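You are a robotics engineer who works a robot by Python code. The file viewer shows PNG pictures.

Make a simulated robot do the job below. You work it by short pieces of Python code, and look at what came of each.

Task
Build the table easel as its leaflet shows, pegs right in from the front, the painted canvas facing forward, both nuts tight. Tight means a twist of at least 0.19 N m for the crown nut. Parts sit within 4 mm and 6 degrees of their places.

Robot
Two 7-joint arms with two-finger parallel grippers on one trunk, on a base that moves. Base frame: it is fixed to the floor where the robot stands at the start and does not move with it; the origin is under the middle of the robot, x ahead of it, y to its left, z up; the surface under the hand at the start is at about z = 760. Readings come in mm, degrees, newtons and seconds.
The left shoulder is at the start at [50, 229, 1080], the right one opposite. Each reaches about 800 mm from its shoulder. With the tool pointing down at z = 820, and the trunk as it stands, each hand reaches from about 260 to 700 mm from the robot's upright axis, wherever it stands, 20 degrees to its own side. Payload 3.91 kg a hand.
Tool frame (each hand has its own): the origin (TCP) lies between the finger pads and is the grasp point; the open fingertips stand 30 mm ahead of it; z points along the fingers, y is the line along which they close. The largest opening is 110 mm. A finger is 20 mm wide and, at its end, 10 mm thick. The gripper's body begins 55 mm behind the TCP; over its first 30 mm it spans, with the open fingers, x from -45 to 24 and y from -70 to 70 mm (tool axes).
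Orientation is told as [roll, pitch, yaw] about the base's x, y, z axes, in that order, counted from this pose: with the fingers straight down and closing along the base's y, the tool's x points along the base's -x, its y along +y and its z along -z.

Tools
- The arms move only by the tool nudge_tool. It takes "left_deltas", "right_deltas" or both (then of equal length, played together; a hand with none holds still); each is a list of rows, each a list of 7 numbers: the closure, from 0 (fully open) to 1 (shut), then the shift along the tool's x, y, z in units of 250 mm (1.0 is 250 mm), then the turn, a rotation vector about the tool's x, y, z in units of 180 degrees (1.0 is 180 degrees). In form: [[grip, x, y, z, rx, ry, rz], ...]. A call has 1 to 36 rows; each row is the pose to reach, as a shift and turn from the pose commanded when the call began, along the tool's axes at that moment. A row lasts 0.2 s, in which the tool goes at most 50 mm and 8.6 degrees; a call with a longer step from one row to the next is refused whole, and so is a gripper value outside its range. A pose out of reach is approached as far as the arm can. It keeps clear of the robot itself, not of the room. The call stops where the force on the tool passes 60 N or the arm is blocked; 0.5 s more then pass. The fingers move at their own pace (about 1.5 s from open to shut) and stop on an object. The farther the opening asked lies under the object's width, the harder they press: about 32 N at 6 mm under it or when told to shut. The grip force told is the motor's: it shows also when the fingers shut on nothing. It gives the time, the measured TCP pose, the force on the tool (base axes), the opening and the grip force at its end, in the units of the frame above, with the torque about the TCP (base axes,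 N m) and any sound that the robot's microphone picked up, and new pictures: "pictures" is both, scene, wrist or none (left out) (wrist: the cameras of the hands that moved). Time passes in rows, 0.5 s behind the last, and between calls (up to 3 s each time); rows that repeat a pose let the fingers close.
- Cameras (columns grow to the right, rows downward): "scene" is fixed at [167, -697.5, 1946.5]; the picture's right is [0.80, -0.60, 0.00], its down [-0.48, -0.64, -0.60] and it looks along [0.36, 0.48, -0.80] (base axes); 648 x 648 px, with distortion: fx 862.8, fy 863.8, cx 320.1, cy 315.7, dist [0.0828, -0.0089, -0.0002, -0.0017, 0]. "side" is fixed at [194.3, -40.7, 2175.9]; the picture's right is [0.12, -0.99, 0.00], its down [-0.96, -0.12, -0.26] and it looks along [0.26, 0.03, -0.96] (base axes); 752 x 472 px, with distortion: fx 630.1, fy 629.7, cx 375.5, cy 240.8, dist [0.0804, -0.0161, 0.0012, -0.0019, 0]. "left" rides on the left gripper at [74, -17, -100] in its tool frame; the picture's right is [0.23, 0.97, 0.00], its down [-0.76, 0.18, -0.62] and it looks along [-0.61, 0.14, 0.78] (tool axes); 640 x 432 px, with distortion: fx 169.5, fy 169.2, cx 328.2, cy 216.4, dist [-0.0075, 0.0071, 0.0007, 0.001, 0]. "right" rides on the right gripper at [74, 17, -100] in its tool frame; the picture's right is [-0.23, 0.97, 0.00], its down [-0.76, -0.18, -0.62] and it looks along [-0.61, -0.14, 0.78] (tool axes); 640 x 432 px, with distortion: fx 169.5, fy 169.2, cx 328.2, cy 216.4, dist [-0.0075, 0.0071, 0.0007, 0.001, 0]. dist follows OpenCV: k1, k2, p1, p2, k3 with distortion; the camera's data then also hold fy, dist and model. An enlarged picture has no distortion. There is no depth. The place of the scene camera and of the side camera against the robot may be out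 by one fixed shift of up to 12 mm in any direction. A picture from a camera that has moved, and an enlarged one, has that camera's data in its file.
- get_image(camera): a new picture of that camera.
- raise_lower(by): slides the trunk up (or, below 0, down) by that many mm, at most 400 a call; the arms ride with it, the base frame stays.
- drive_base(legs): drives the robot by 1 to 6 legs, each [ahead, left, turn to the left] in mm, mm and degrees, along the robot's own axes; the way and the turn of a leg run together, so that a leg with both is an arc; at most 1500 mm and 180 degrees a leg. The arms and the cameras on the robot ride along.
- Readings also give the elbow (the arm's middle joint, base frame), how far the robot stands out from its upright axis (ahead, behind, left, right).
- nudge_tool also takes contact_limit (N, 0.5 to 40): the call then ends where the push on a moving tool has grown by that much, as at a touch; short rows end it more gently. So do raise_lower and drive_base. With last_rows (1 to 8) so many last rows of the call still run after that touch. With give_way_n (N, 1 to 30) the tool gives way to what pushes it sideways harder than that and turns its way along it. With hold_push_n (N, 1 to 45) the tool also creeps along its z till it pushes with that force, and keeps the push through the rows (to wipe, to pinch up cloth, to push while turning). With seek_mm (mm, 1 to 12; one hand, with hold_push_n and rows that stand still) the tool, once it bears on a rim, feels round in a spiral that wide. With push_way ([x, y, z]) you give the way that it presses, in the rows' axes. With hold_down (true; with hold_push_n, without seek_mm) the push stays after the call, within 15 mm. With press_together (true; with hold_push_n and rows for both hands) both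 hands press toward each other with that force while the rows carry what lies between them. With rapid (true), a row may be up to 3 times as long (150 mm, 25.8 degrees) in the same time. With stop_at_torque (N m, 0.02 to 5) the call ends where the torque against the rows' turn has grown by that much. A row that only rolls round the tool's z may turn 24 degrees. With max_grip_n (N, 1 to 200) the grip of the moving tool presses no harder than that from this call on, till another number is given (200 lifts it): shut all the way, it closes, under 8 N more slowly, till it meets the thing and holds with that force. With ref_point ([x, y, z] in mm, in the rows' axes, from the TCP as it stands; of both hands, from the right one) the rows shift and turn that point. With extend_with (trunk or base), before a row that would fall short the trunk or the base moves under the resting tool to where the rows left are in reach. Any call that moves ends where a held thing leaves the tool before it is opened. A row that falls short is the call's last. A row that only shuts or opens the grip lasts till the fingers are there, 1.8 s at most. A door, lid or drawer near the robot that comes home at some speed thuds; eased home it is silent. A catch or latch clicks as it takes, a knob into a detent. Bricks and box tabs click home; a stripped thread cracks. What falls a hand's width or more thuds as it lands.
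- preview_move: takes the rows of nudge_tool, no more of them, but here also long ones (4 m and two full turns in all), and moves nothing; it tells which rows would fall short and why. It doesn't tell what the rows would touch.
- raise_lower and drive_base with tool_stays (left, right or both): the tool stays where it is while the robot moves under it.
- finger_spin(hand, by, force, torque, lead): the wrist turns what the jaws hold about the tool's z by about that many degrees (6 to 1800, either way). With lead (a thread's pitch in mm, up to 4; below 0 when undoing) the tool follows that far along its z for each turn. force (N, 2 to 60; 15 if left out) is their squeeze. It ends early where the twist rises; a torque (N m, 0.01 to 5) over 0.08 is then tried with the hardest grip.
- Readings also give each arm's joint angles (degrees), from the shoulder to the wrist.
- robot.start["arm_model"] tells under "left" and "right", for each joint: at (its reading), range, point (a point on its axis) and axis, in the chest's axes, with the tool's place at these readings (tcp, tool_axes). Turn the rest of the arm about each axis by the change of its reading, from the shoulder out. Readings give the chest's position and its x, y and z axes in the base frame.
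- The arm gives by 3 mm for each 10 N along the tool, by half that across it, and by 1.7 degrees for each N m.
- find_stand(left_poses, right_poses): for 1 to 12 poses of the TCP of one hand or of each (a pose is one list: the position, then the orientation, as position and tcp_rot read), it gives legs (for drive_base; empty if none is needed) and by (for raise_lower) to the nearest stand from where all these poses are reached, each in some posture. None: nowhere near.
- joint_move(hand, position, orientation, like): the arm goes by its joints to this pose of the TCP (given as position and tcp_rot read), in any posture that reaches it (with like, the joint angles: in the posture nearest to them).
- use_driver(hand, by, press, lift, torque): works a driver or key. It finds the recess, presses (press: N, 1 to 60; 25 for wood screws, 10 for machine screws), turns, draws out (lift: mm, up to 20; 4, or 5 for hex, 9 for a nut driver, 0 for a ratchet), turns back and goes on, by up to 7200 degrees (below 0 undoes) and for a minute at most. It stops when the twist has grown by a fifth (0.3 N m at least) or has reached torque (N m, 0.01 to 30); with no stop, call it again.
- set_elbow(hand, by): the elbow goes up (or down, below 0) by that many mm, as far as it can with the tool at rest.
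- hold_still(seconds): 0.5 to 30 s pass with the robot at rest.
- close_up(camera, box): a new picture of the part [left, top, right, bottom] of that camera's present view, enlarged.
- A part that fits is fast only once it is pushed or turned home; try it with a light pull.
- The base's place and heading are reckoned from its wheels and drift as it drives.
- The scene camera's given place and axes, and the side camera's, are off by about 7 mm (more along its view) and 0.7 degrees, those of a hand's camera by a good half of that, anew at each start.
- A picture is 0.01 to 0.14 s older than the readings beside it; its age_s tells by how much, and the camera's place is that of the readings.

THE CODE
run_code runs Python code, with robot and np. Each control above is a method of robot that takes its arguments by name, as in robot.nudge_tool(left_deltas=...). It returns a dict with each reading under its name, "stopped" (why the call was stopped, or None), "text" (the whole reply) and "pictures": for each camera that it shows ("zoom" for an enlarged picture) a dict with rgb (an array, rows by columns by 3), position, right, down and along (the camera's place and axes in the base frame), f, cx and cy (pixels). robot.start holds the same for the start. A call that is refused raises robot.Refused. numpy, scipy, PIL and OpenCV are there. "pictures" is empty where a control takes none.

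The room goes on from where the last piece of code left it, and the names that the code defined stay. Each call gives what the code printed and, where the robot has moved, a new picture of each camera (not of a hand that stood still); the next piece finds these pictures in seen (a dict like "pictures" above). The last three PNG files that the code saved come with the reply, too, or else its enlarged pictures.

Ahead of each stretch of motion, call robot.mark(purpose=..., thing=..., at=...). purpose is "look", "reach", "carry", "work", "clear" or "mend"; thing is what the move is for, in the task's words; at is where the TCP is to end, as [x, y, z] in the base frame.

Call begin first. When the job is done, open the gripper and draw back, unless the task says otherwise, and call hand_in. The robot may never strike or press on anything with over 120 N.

Request:
begin()

```text
The code runs in /workdir/runs/start0.
t: 0.0
left_position: [401.4, 114.6, 1057.8]
left_tcp_rot: [0.1, 0.0, 0.1]
left_ft_force: [-0.6, 0.3, 1.0]
left_wrist_torque: [0.03, 0.0, 0.02]
left_opening: 109.9
left_gripper_force: 0.0
left_joint angles: [109.4, 34.4, -82.5, 104.6, -69.4, 103.3, -106.3]
left_elbow: [303.0, 387.6, 1172.6]
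right_position: [373.0, -184.2, 1097.9]
right_tcp_rot: [0.1, 0.0, -0.1]
right_ft_force: [0.1, 0.3, 0.2]
right_wrist_torque: [0.01, 0.02, 0.0]
right_opening: 109.9
right_gripper_force: 0.1
right_joint angles: [106.7, 44.6, -69.8, 108.9, -66.5, 115.2, -108.2]
right_elbow: [271.9, -434.4, 1152.0]
trunk travel left (down, up): [-300.0, 203.0]
robot x, y, heading: [-0.5, 1.8, 0.1]
stands out: [446.0, 295.0, 449.0, 501.0]
chest position: [0.2, -0.7, 1080.0]
chest axes: [[1.0, 0.0, 0.0], [0.0, 1.0, 0.0], [0.0, 0.0, 1.0]]
at 0 s; pictures: scene, right, left, side
```

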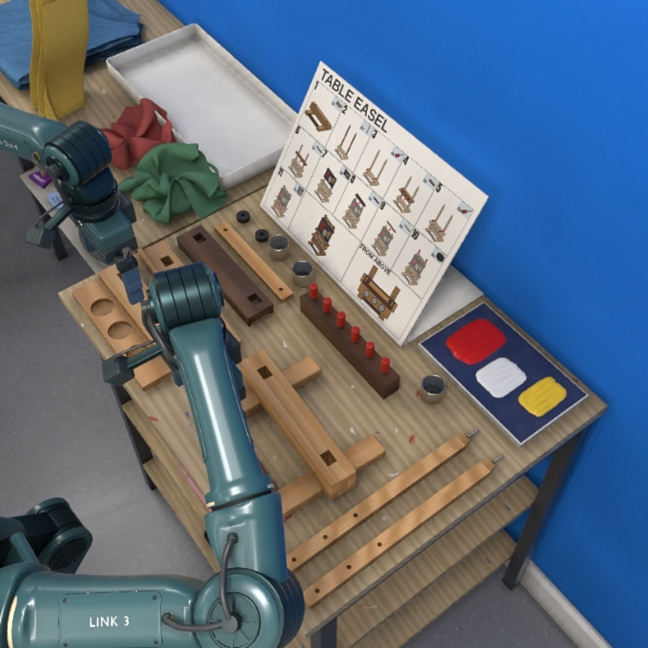

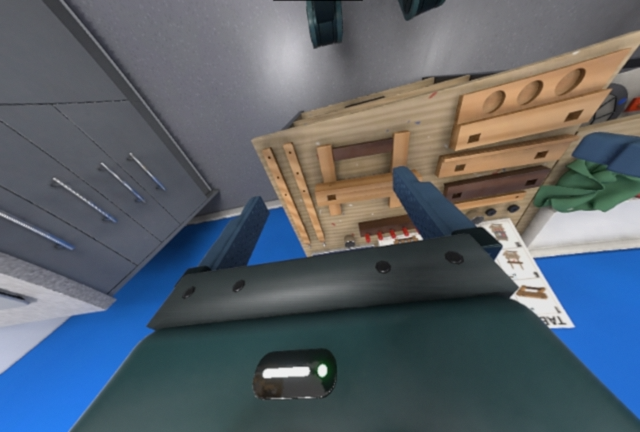

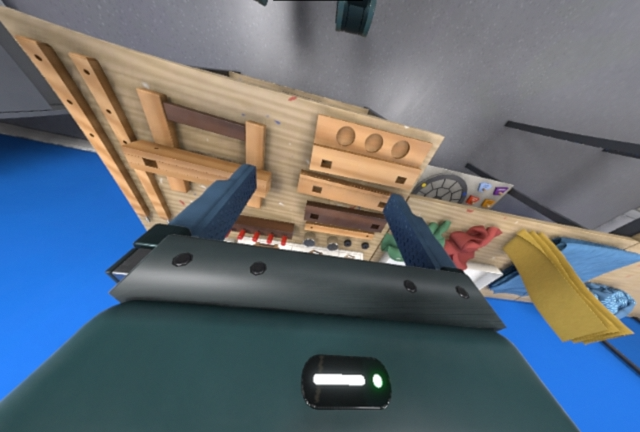

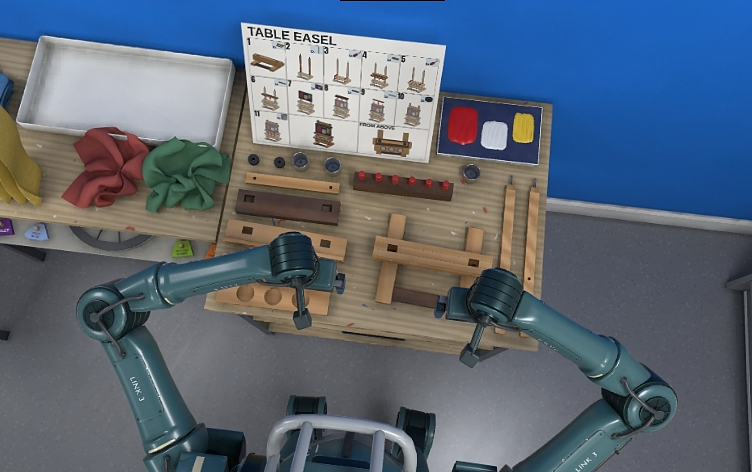

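```python
from PIL import Image
import json
def save(p,name): Image.fromarray(p['rgb']).save(name)
print(robot.start.keys())
print(robot.start['arm_model'])
r=robot.close_up(camera='side',box=[235,15,455,170]); z=r['pictures']['zoom']; print(z['rgb'].shape, {k:v for k,v in z.items() if k!='rgb'}); save(z,'a.png')
r=robot.close_up(camera='scene',box=[250,55,500,350]); save(r['pictures']['zoom'],'b.png')
print(r['text'])
```

```text
dict_keys(['stopped', 'text', 't', 'left_position', 'left_tcp_rot', 'left_ft_force', 'left_wrist_torque', 'left_opening', 'left_gripper_force', 'left_joint angles', 'left_elbow', 'right_position', 'right_tcp_rot', 'right_ft_force', 'right_wrist_torque', 'right_opening', 'right_gripper_force', 'right_joint angles', 'right_elbow', 'trunk travel left (down, up)', 'robot x, y, heading', 'stands out', 'chest position', 'chest axes', 'pictures', 'arm_model'])
{'left': {'at': [109.38, 34.42, -82.51, 104.57, -69.42, 103.3, -106.28], 'range': [[-66.0, 170.0], [-23.0, 147.0], [-147.0, 147.0], [2.0, 144.0], [-164.0, 164.0], [-115.0, 115.0], [-172.0, 172.0]], 'point': [[50.0, 164.6, 0.0], [50.0, 229.0, 0.0], [122.4, 281.6, 25.5], [300.9, 387.9, 91.0], [344.8, 305.1, 120.0], [400.7, 114.6, 166.9], [400.7, 114.6, 111.9]], 'axis': [[0.0, -1.0, 0.0], [-0.3318, 0.0, 0.9433], [-0.7782, -0.5653, -0.2737], [0.3985, -0.1075, -0.9109], [-0.2742, 0.9337, -0.2301], [0.9595, 0.2818, 0.0006], [-0.0006, -0.0001, 1.0]], 'slides': [False, False, False, False, False, False, False], 'tcp': [400.8, 114.6, -23.1], 'tool_axes': [[-1.0, -0.0016, -0.0006], [-0.0016, 1.0, 0.0001], [0.0006, 0.0001, -1.0]]}, 'right': {'at': [106.66, 44.63, -69.84, 108.9, -66.48, 115.16, -108.24], 'range': [[-66.0, 170.0], [-23.0, 147.0], [-147.0, 147.0], [2.0, 144.0], [-164.0, 164.0], [-115.0, 115.0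], [-172.0, 172.0]], 'point': [[50.0, -164.6, 0.0], [50.0, -229.0, 0.0], [113.4, -294.3, 19.0], [272.0, -433.4, 73.7], [315.6, -359.9, 121.7], [373.4, -184.5, 208.4], [373.4, -184.5, 153.4]], 'axis': [[0.0, -1.0, 0.0], [0.2868, 0.0, -0.958], [0.6818, -0.7025, 0.2041], [-0.5012, -0.2453, 0.8299], [0.2834, 0.8596, 0.4252], [-0.9497, 0.3131, 0.0], [0.0, 0.0, -1.0]], 'slides': [False, False, False, False, False, False, False], 'tcp': [373.4, -184.5, 18.4], 'tool_axes': [[-1.0, 0.0002, 0.0], [0.0002, 1.0, 0.0], [0.0, 0.0, -1.0]]}}
(472, 752, 3) {'position': array([ 194.3,  -40.7, 2175.9]), 'right': array([ 0.1235, -0.9923,  0.    ]), 'down': array([-0.9574, -0.1192, -0.2631]), 'along': array([ 0.2611,  0.0325, -0.9648]), 'f': 1936.8, 'cx': 468.4, 'cy': 688.2, 'age_s': 0.064}
2.21 times; it has an f, cx and cy of its own
at 0 s; pictures: a.png, b.png
```

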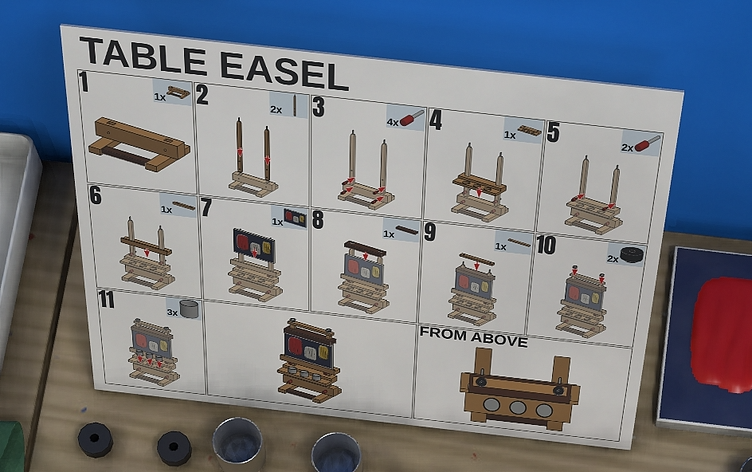

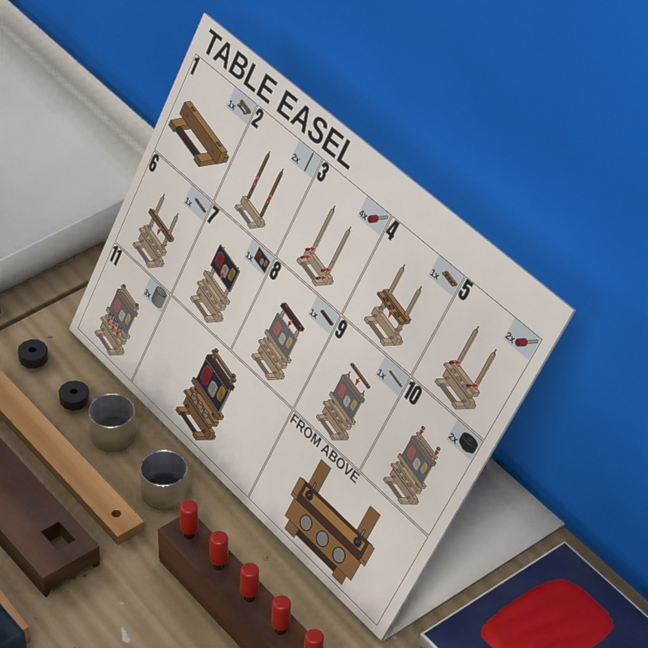

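```python
def cu(cam,box,name=None,scale=1):
    r=robot.close_up(camera=cam,box=box); z=r['pictures']['zoom']
    if name:
        im=Image.fromarray(z['rgb'])
        if scale!=1: im=im.resize((int(im.width*scale),int(im.height*scale)),Image.LANCZOS)
        im.save(name)
    return z
cu('side',[245,35,325,88],'a.png',1.5)
cu('side',[318,42,398,95],'b.png',1.5)
cu('side',[365,48,445,100],'c.png',1.5)
```

```text
at 0 s; pictures: a.png, b.png, c.png
```

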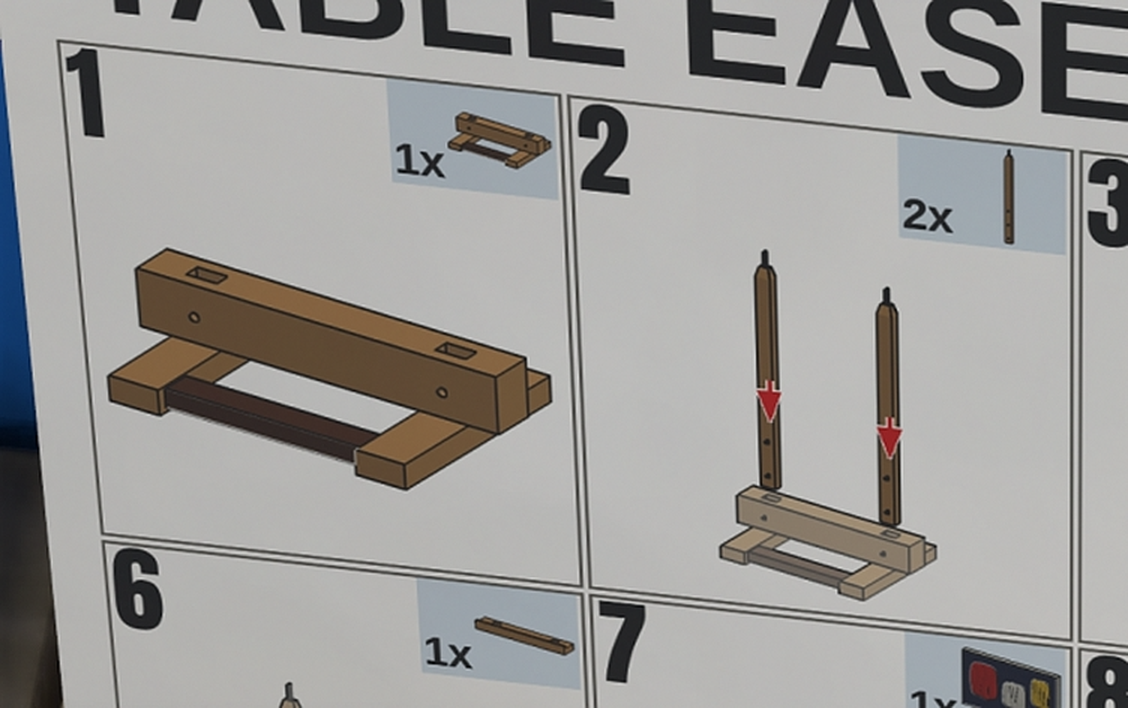

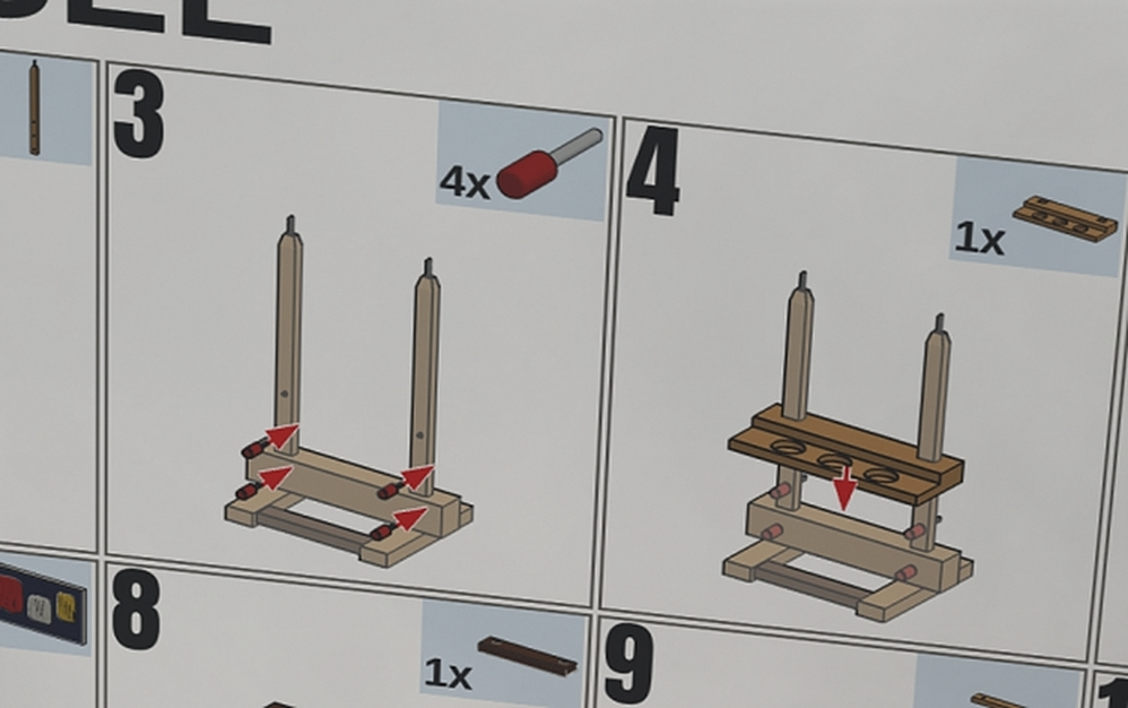

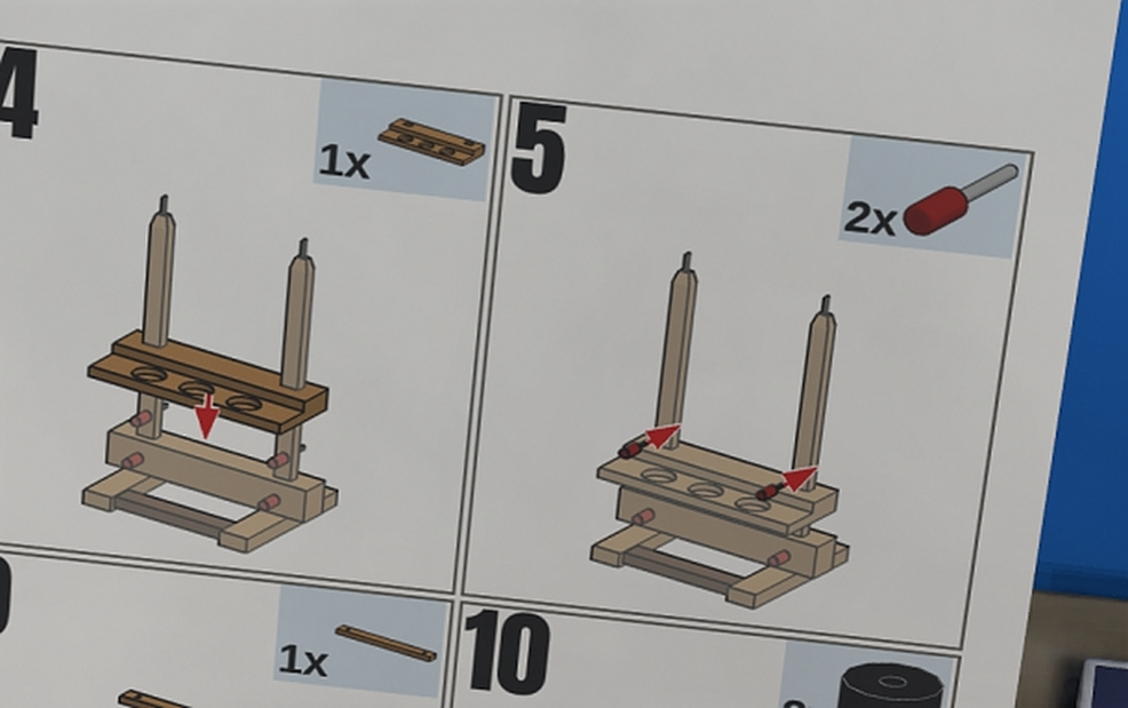

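```python
cu('side',[247,73,327,126],'a.png',1.5)
cu('side',[318,80,398,130],'b.png',1.5)
cu('side',[360,85,440,135],'c.png',1.5)
```

```text
at 0 s; pictures: a.png, b.png, c.png
```

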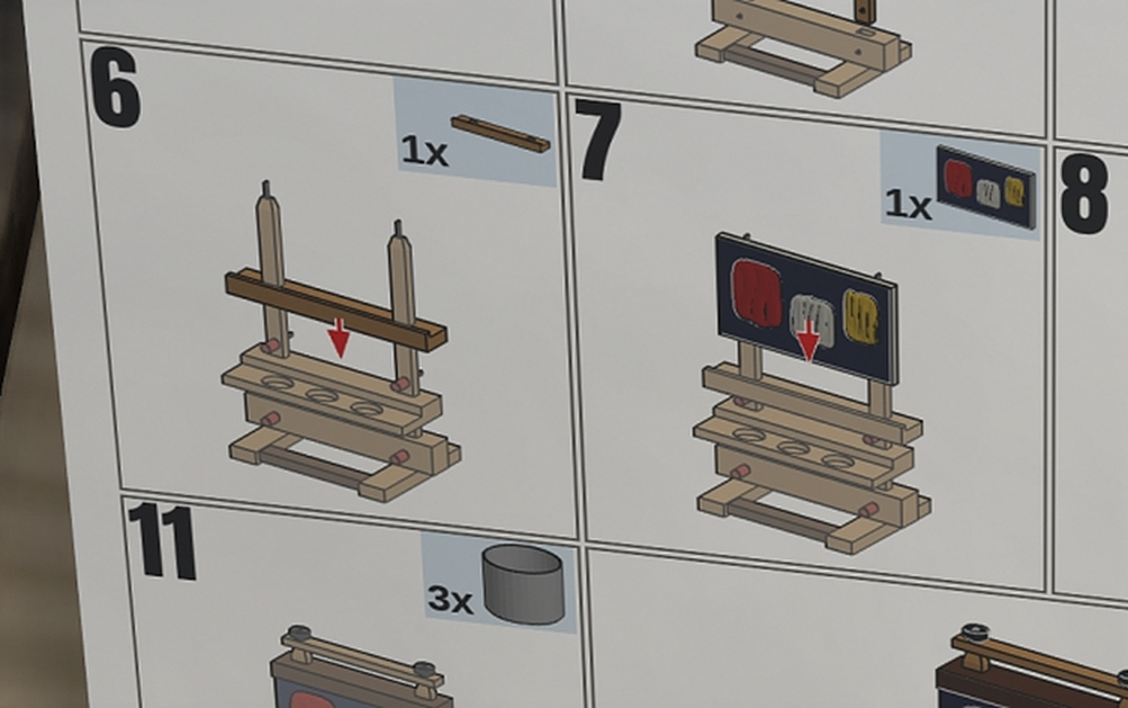

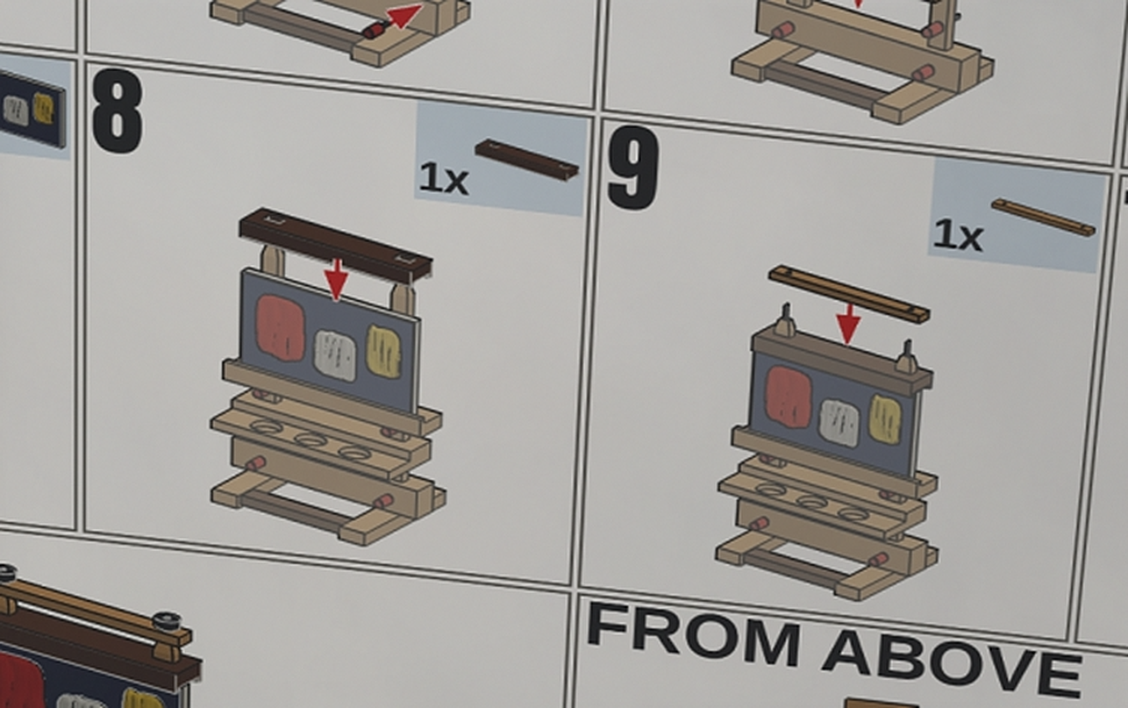

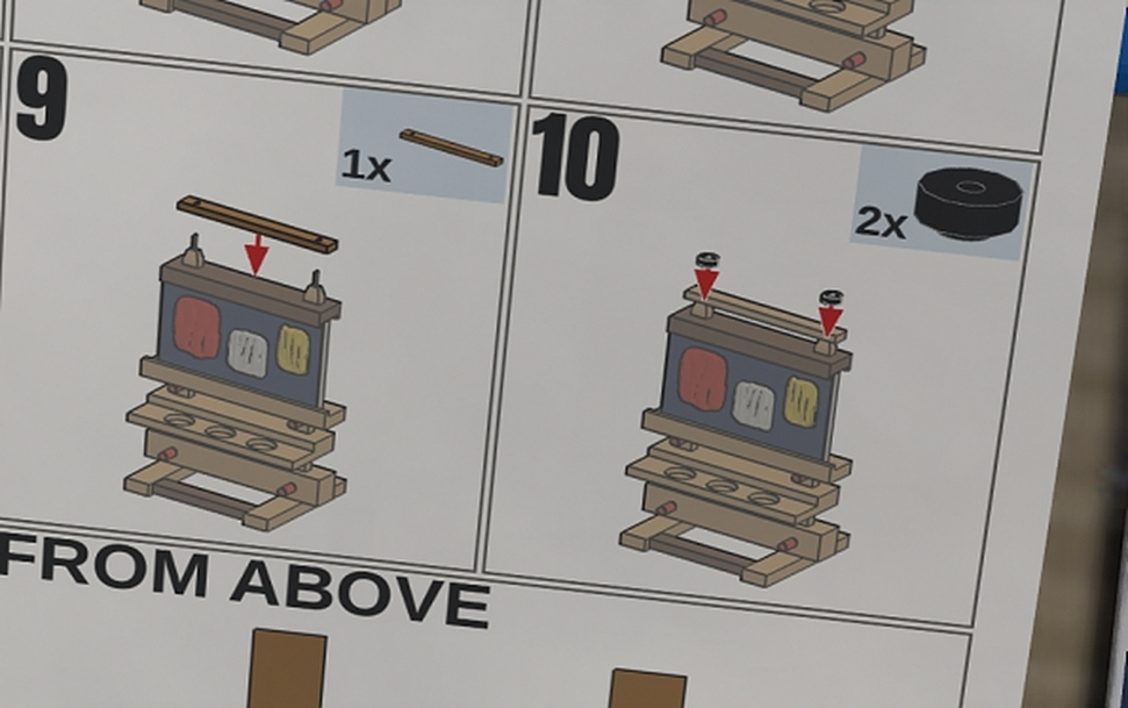

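```python
cu('side',[247,105,307,150],'a.png',1.5)
cu('side',[295,112,355,156],'b.png',1.5)
cu('side',[355,118,430,165],'c.png',1.5)
```

```text
at 0 s; pictures: a.png, b.png, c.png
```

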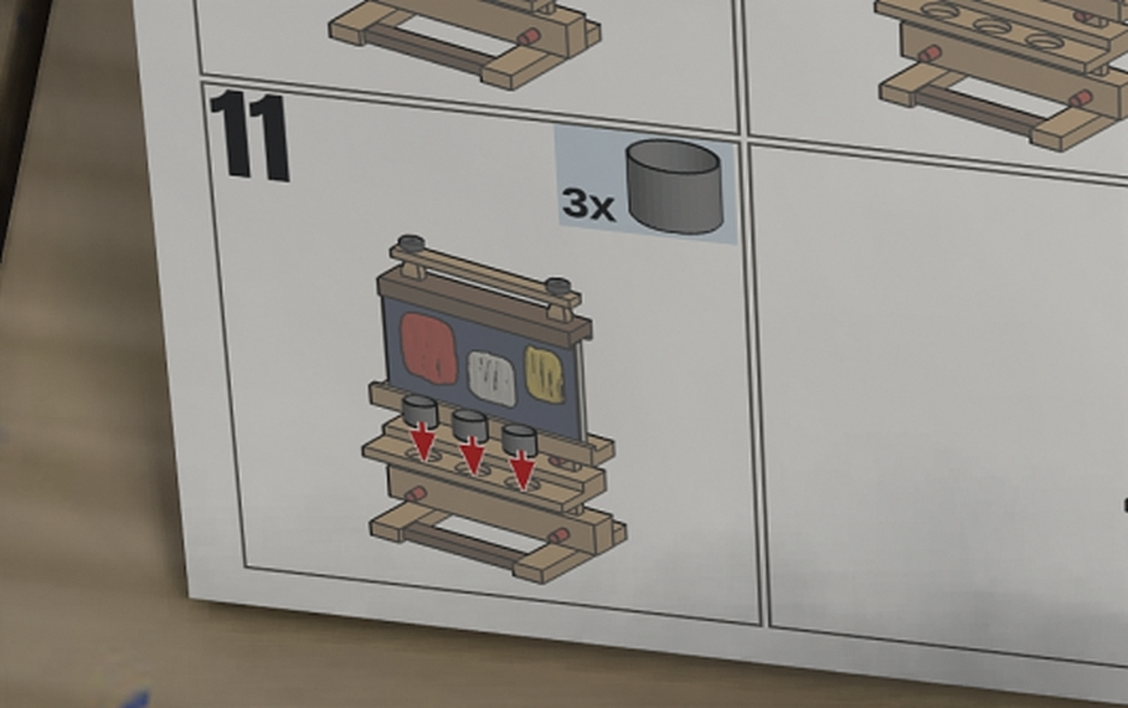

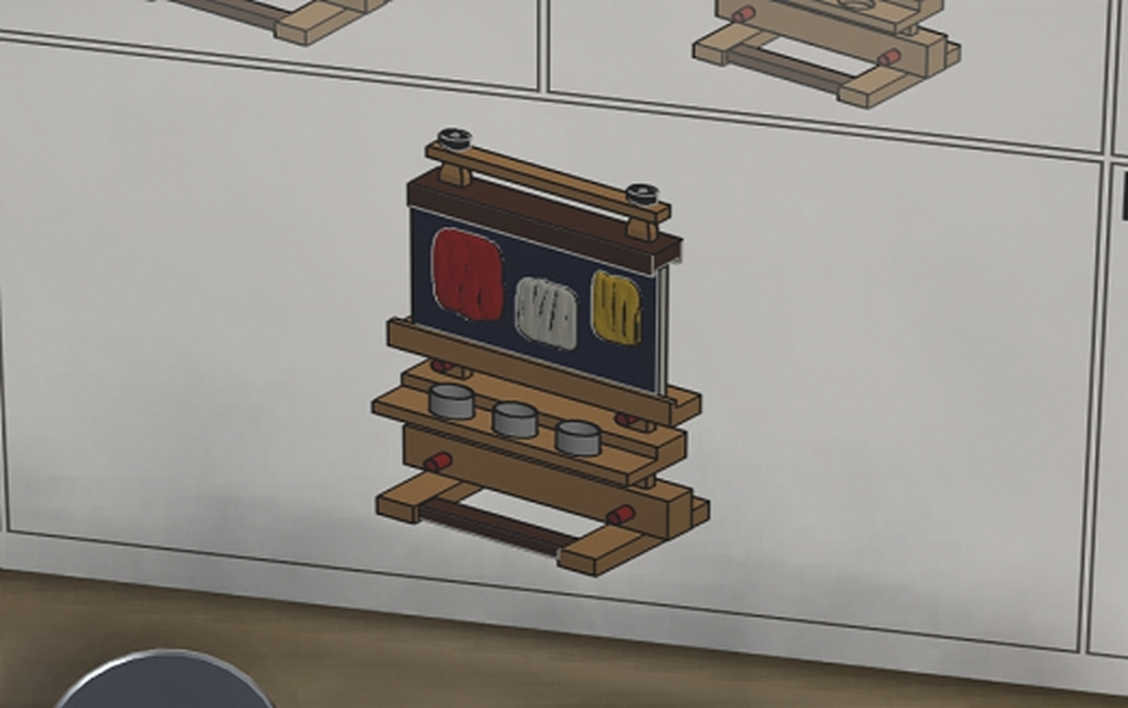

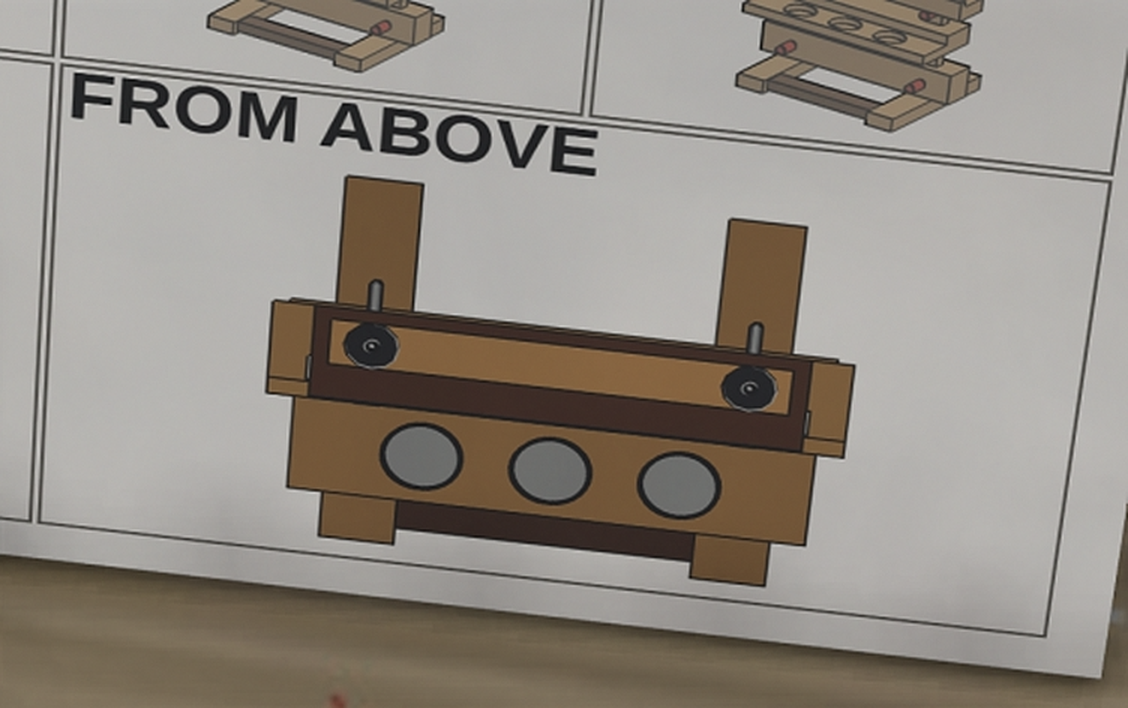

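```python
cu('side',[200,140,380,253],'a.png',1.5)
cu('side',[340,150,560,350],'b.png',1.5)
cu('scene',[50,190,350,440],'c.png',1.5)
```

```text
at 0 s; pictures: a.png, b.png, c.png
```

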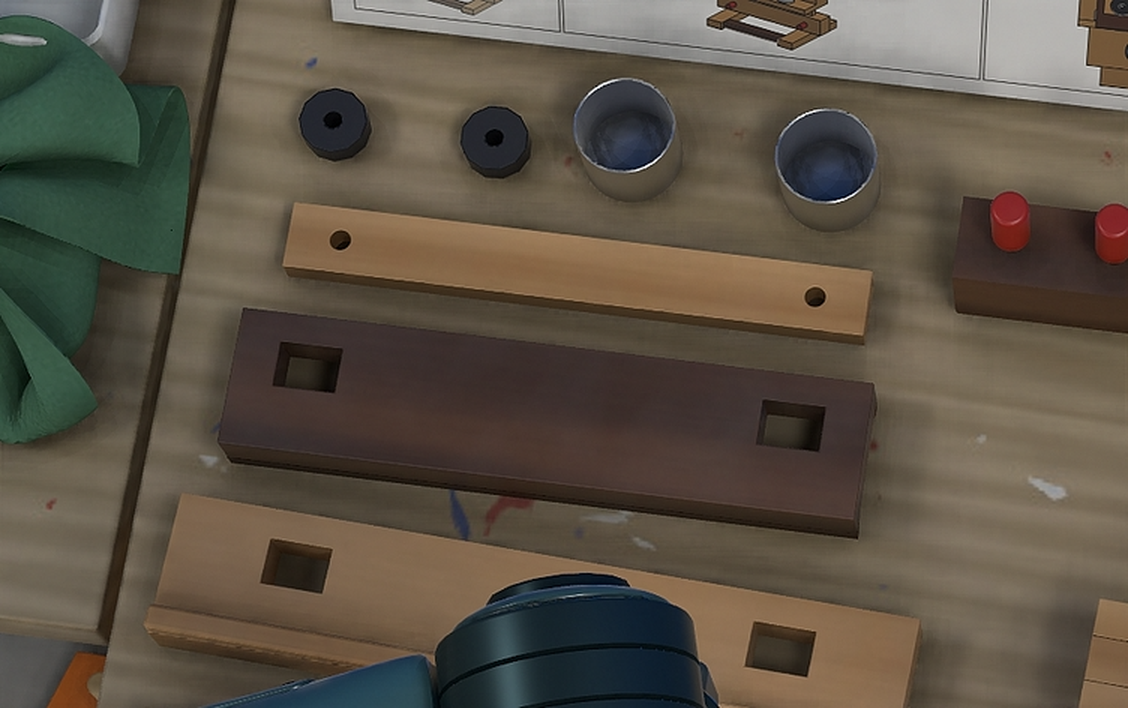

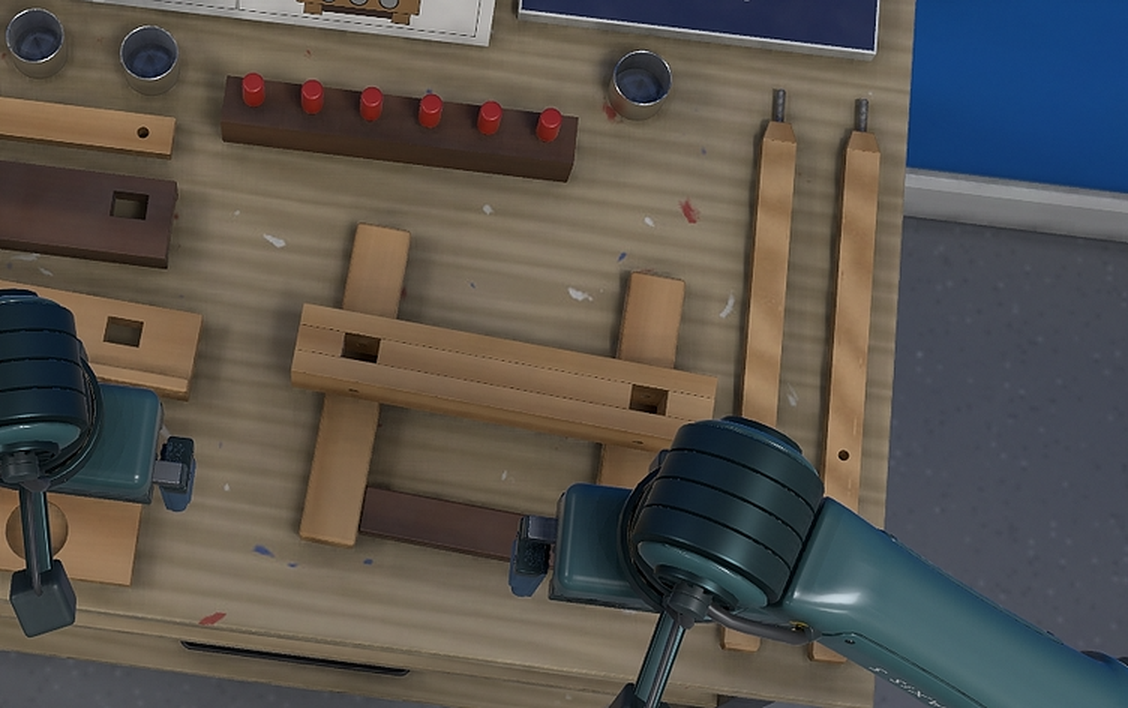

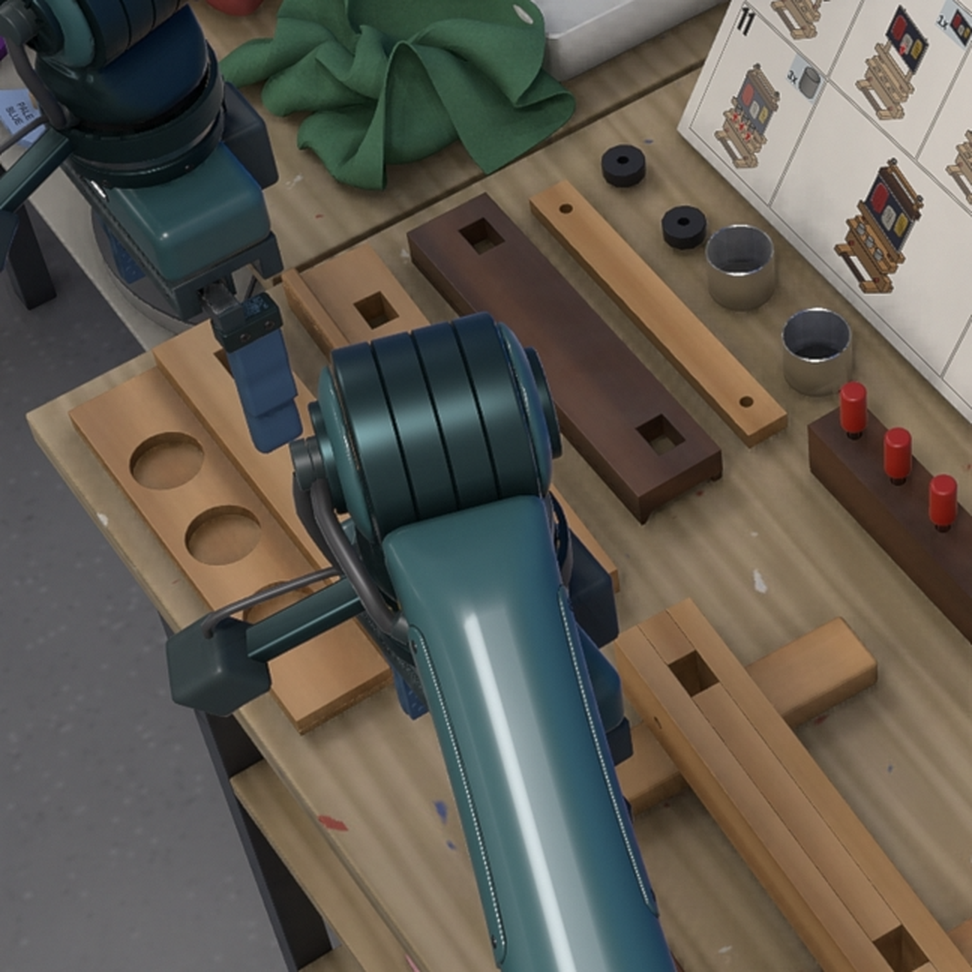

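```python
cu('scene',[220,330,410,520],'a.png',1.5)
cu('scene',[270,400,520,630],'b.png',1.5)
cu('scene',[400,280,610,460],'c.png',1.5)
```

```text
at 0 s; pictures: a.png, b.png, c.png
```

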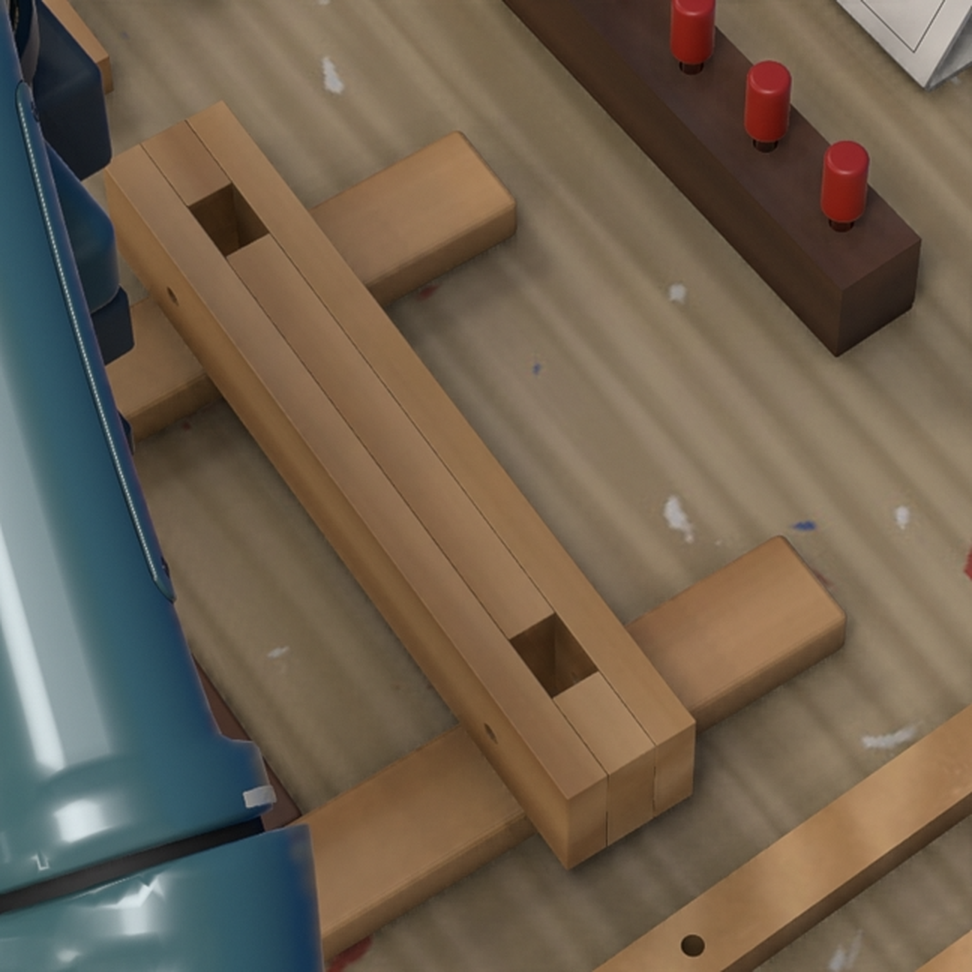

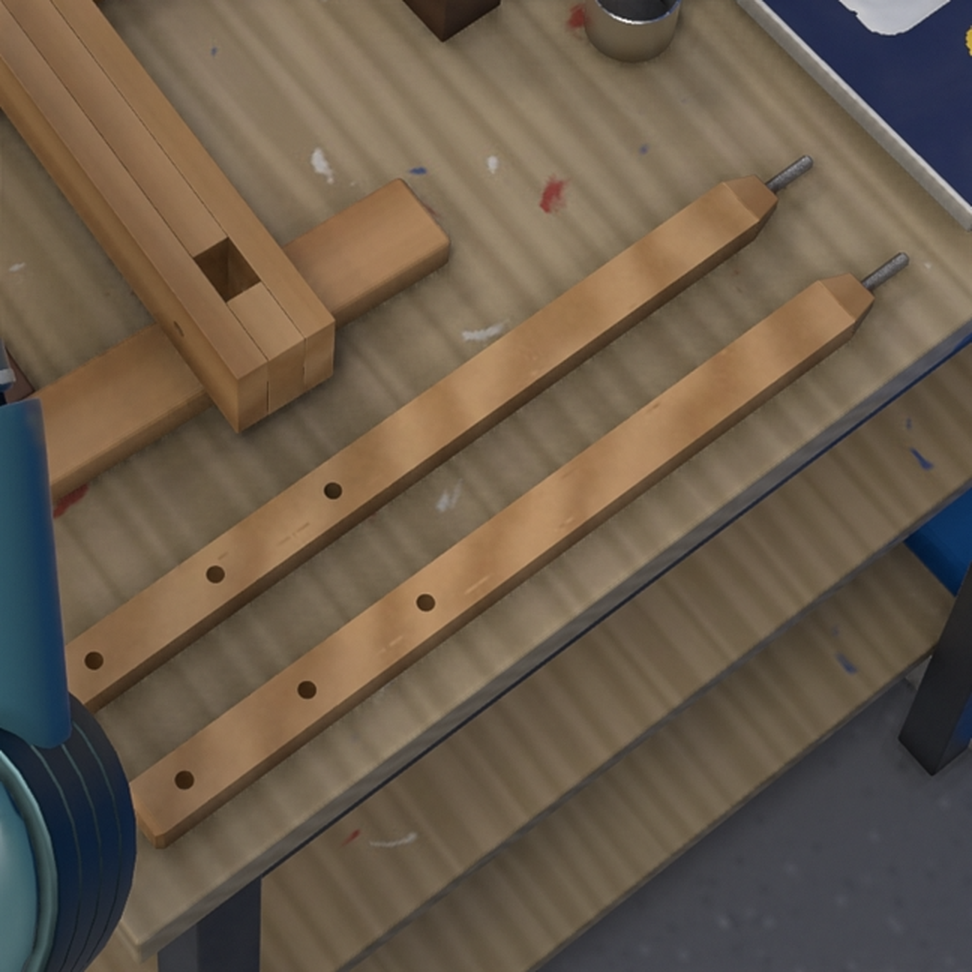

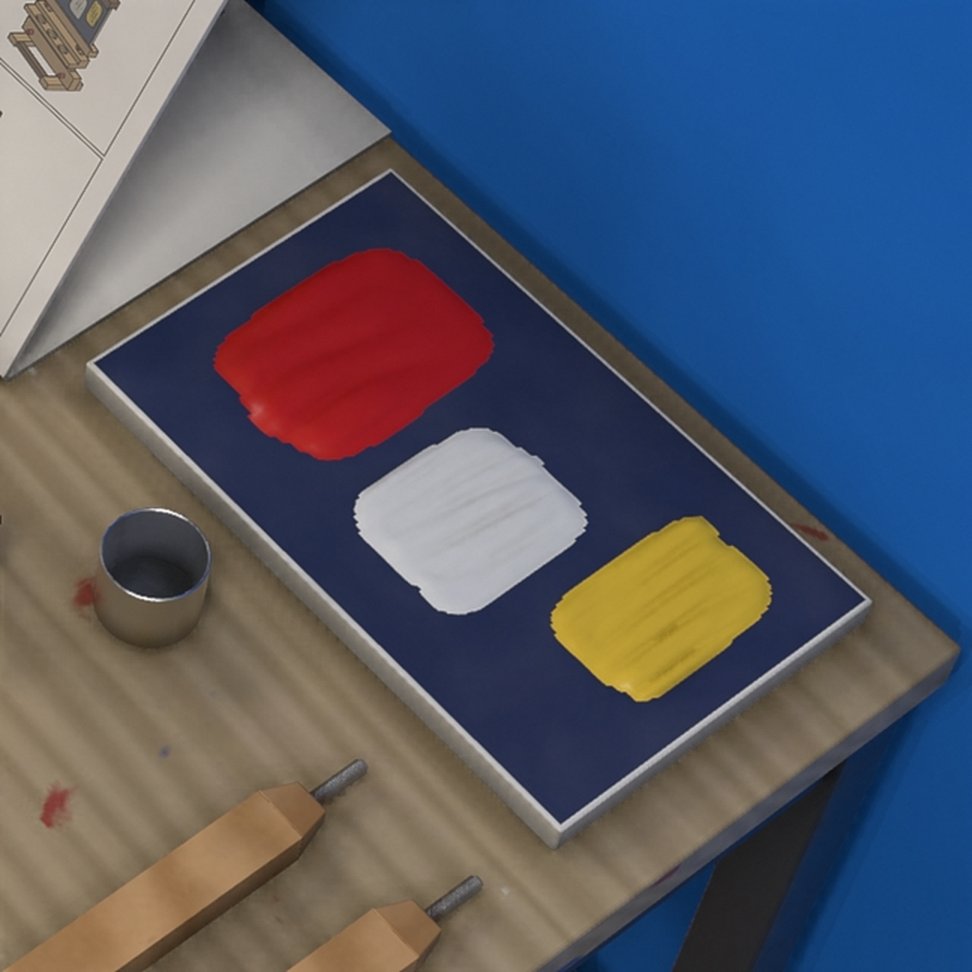

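```python
lib = r'''
import numpy as np, cv2, pickle
from PIL import Image, ImageDraw
from scipy.spatial.transform import Rotation as Rot
from scipy.optimize import least_squares
np.set_printoptions(precision=2,suppress=True,linewidth=160)
R0=np.array([[-1,0,0],[0,1,0],[0,0,-1.]])
def rpy2R(r): return Rot.from_euler('xyz',r,degrees=True).as_matrix()@R0
def R2rpy(R): return Rot.from_matrix(R@R0.T).as_euler('xyz',degrees=True)
def rv(v): return Rot.from_rotvec(np.radians(np.array(v,float))).as_matrix()
def Rz(a): return rv([0,0,a])
def Ry(a): return rv([0,a,0])
def Rx(a): return rv([a,0,0])
def unit(v): v=np.array(v,float); return v/np.linalg.norm(v)
def ortho(M):
    u,s,vt=np.linalg.svd(M); return u@vt
'''
open('lib0.py','w').write(lib); exec(lib)
S=robot.start
for c,p in S['pictures'].items(): print(c,{k:v for k,v in p.items() if k!='rgb'})
import time
z=cu('left',[100,60,420,276],'a.png',2); print({k:v for k,v in z.items() if k!='rgb'})
z=cu('right',[240,60,600,300],'b.png',2); print({k:v for k,v in z.items() if k!='rgb'})
```

```text
scene {'position': array([ 167. , -697.5, 1946.5]), 'right': array([ 0.8, -0.6,  0. ]), 'down': array([-0.48, -0.64, -0.6 ]), 'along': array([ 0.36,  0.48, -0.8 ]), 'f': 862.8, 'cx': 320.1, 'cy': 315.7, 'fy': 863.8, 'dist': array([ 0.08, -0.01, -0.  , -0.  ,  0.  ]), 'model': 'radial', 'age_s': 0.049}
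right {'position': array([ 298.9, -167.1, 1197.3]), 'right': array([ 0.23,  0.97, -0.  ]), 'down': array([ 0.76, -0.18,  0.62]), 'along': array([ 0.61, -0.14, -0.78]), 'f': 169.5, 'cx': 328.2, 'cy': 216.4, 'fy': 169.2, 'dist': array([-0.01,  0.01,  0.  ,  0.  ,  0.  ]), 'model': 'radial', 'age_s': 0.047}
left {'position': array([ 326.8,   96.8, 1156.3]), 'right': array([-0.23,  0.97, -0.  ]), 'down': array([0.76, 0.18, 0.62]), 'along': array([ 0.61,  0.14, -0.78]), 'f': 169.5, 'cx': 328.2, 'cy': 216.4, 'fy': 169.2, 'dist': array([-0.01,  0.01,  0.  ,  0.  ,  0.  ]), 'model': 'radial', 'age_s': 0.033}
side {'position': array([ 194.3,  -40.7, 2175.9]), 'right': array([ 0.12, -0.99,  0.  ]), 'down': array([-0.96, -0.12, -0.26]), 'along': array([ 0.26,  0.03, -0.96]), 'f': 630.1, 'cx': 375.5, 'cy': 240.8, 'fy': 629.7, 'dist': array([ 0.08, -0.02,  0.  , -0.  ,  0.  ]), 'model': 'radial', 'age_s': 0.064}
{'position': array([ 326.8,   96.8, 1156.3]), 'right': array([-0.23,  0.97, -0.  ]), 'down': array([0.76, 0.18, 0.62]), 'along': array([ 0.61,  0.14, -0.78]), 'f': 339.8, 'cx': 455.2, 'cy': 315.2, 'age_s': 0.033}
{'position': array([ 298.9, -167.1, 1197.3]), 'right': array([ 0.23,  0.97, -0.  ]), 'down': array([ 0.76, -0.18,  0.62]), 'along': array([ 0.61, -0.14, -0.78]), 'f': 306.1, 'cx': 161.4, 'cy': 283.5, 'age_s': 0.047}
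at 0 s; pictures: a.png, b.png
```

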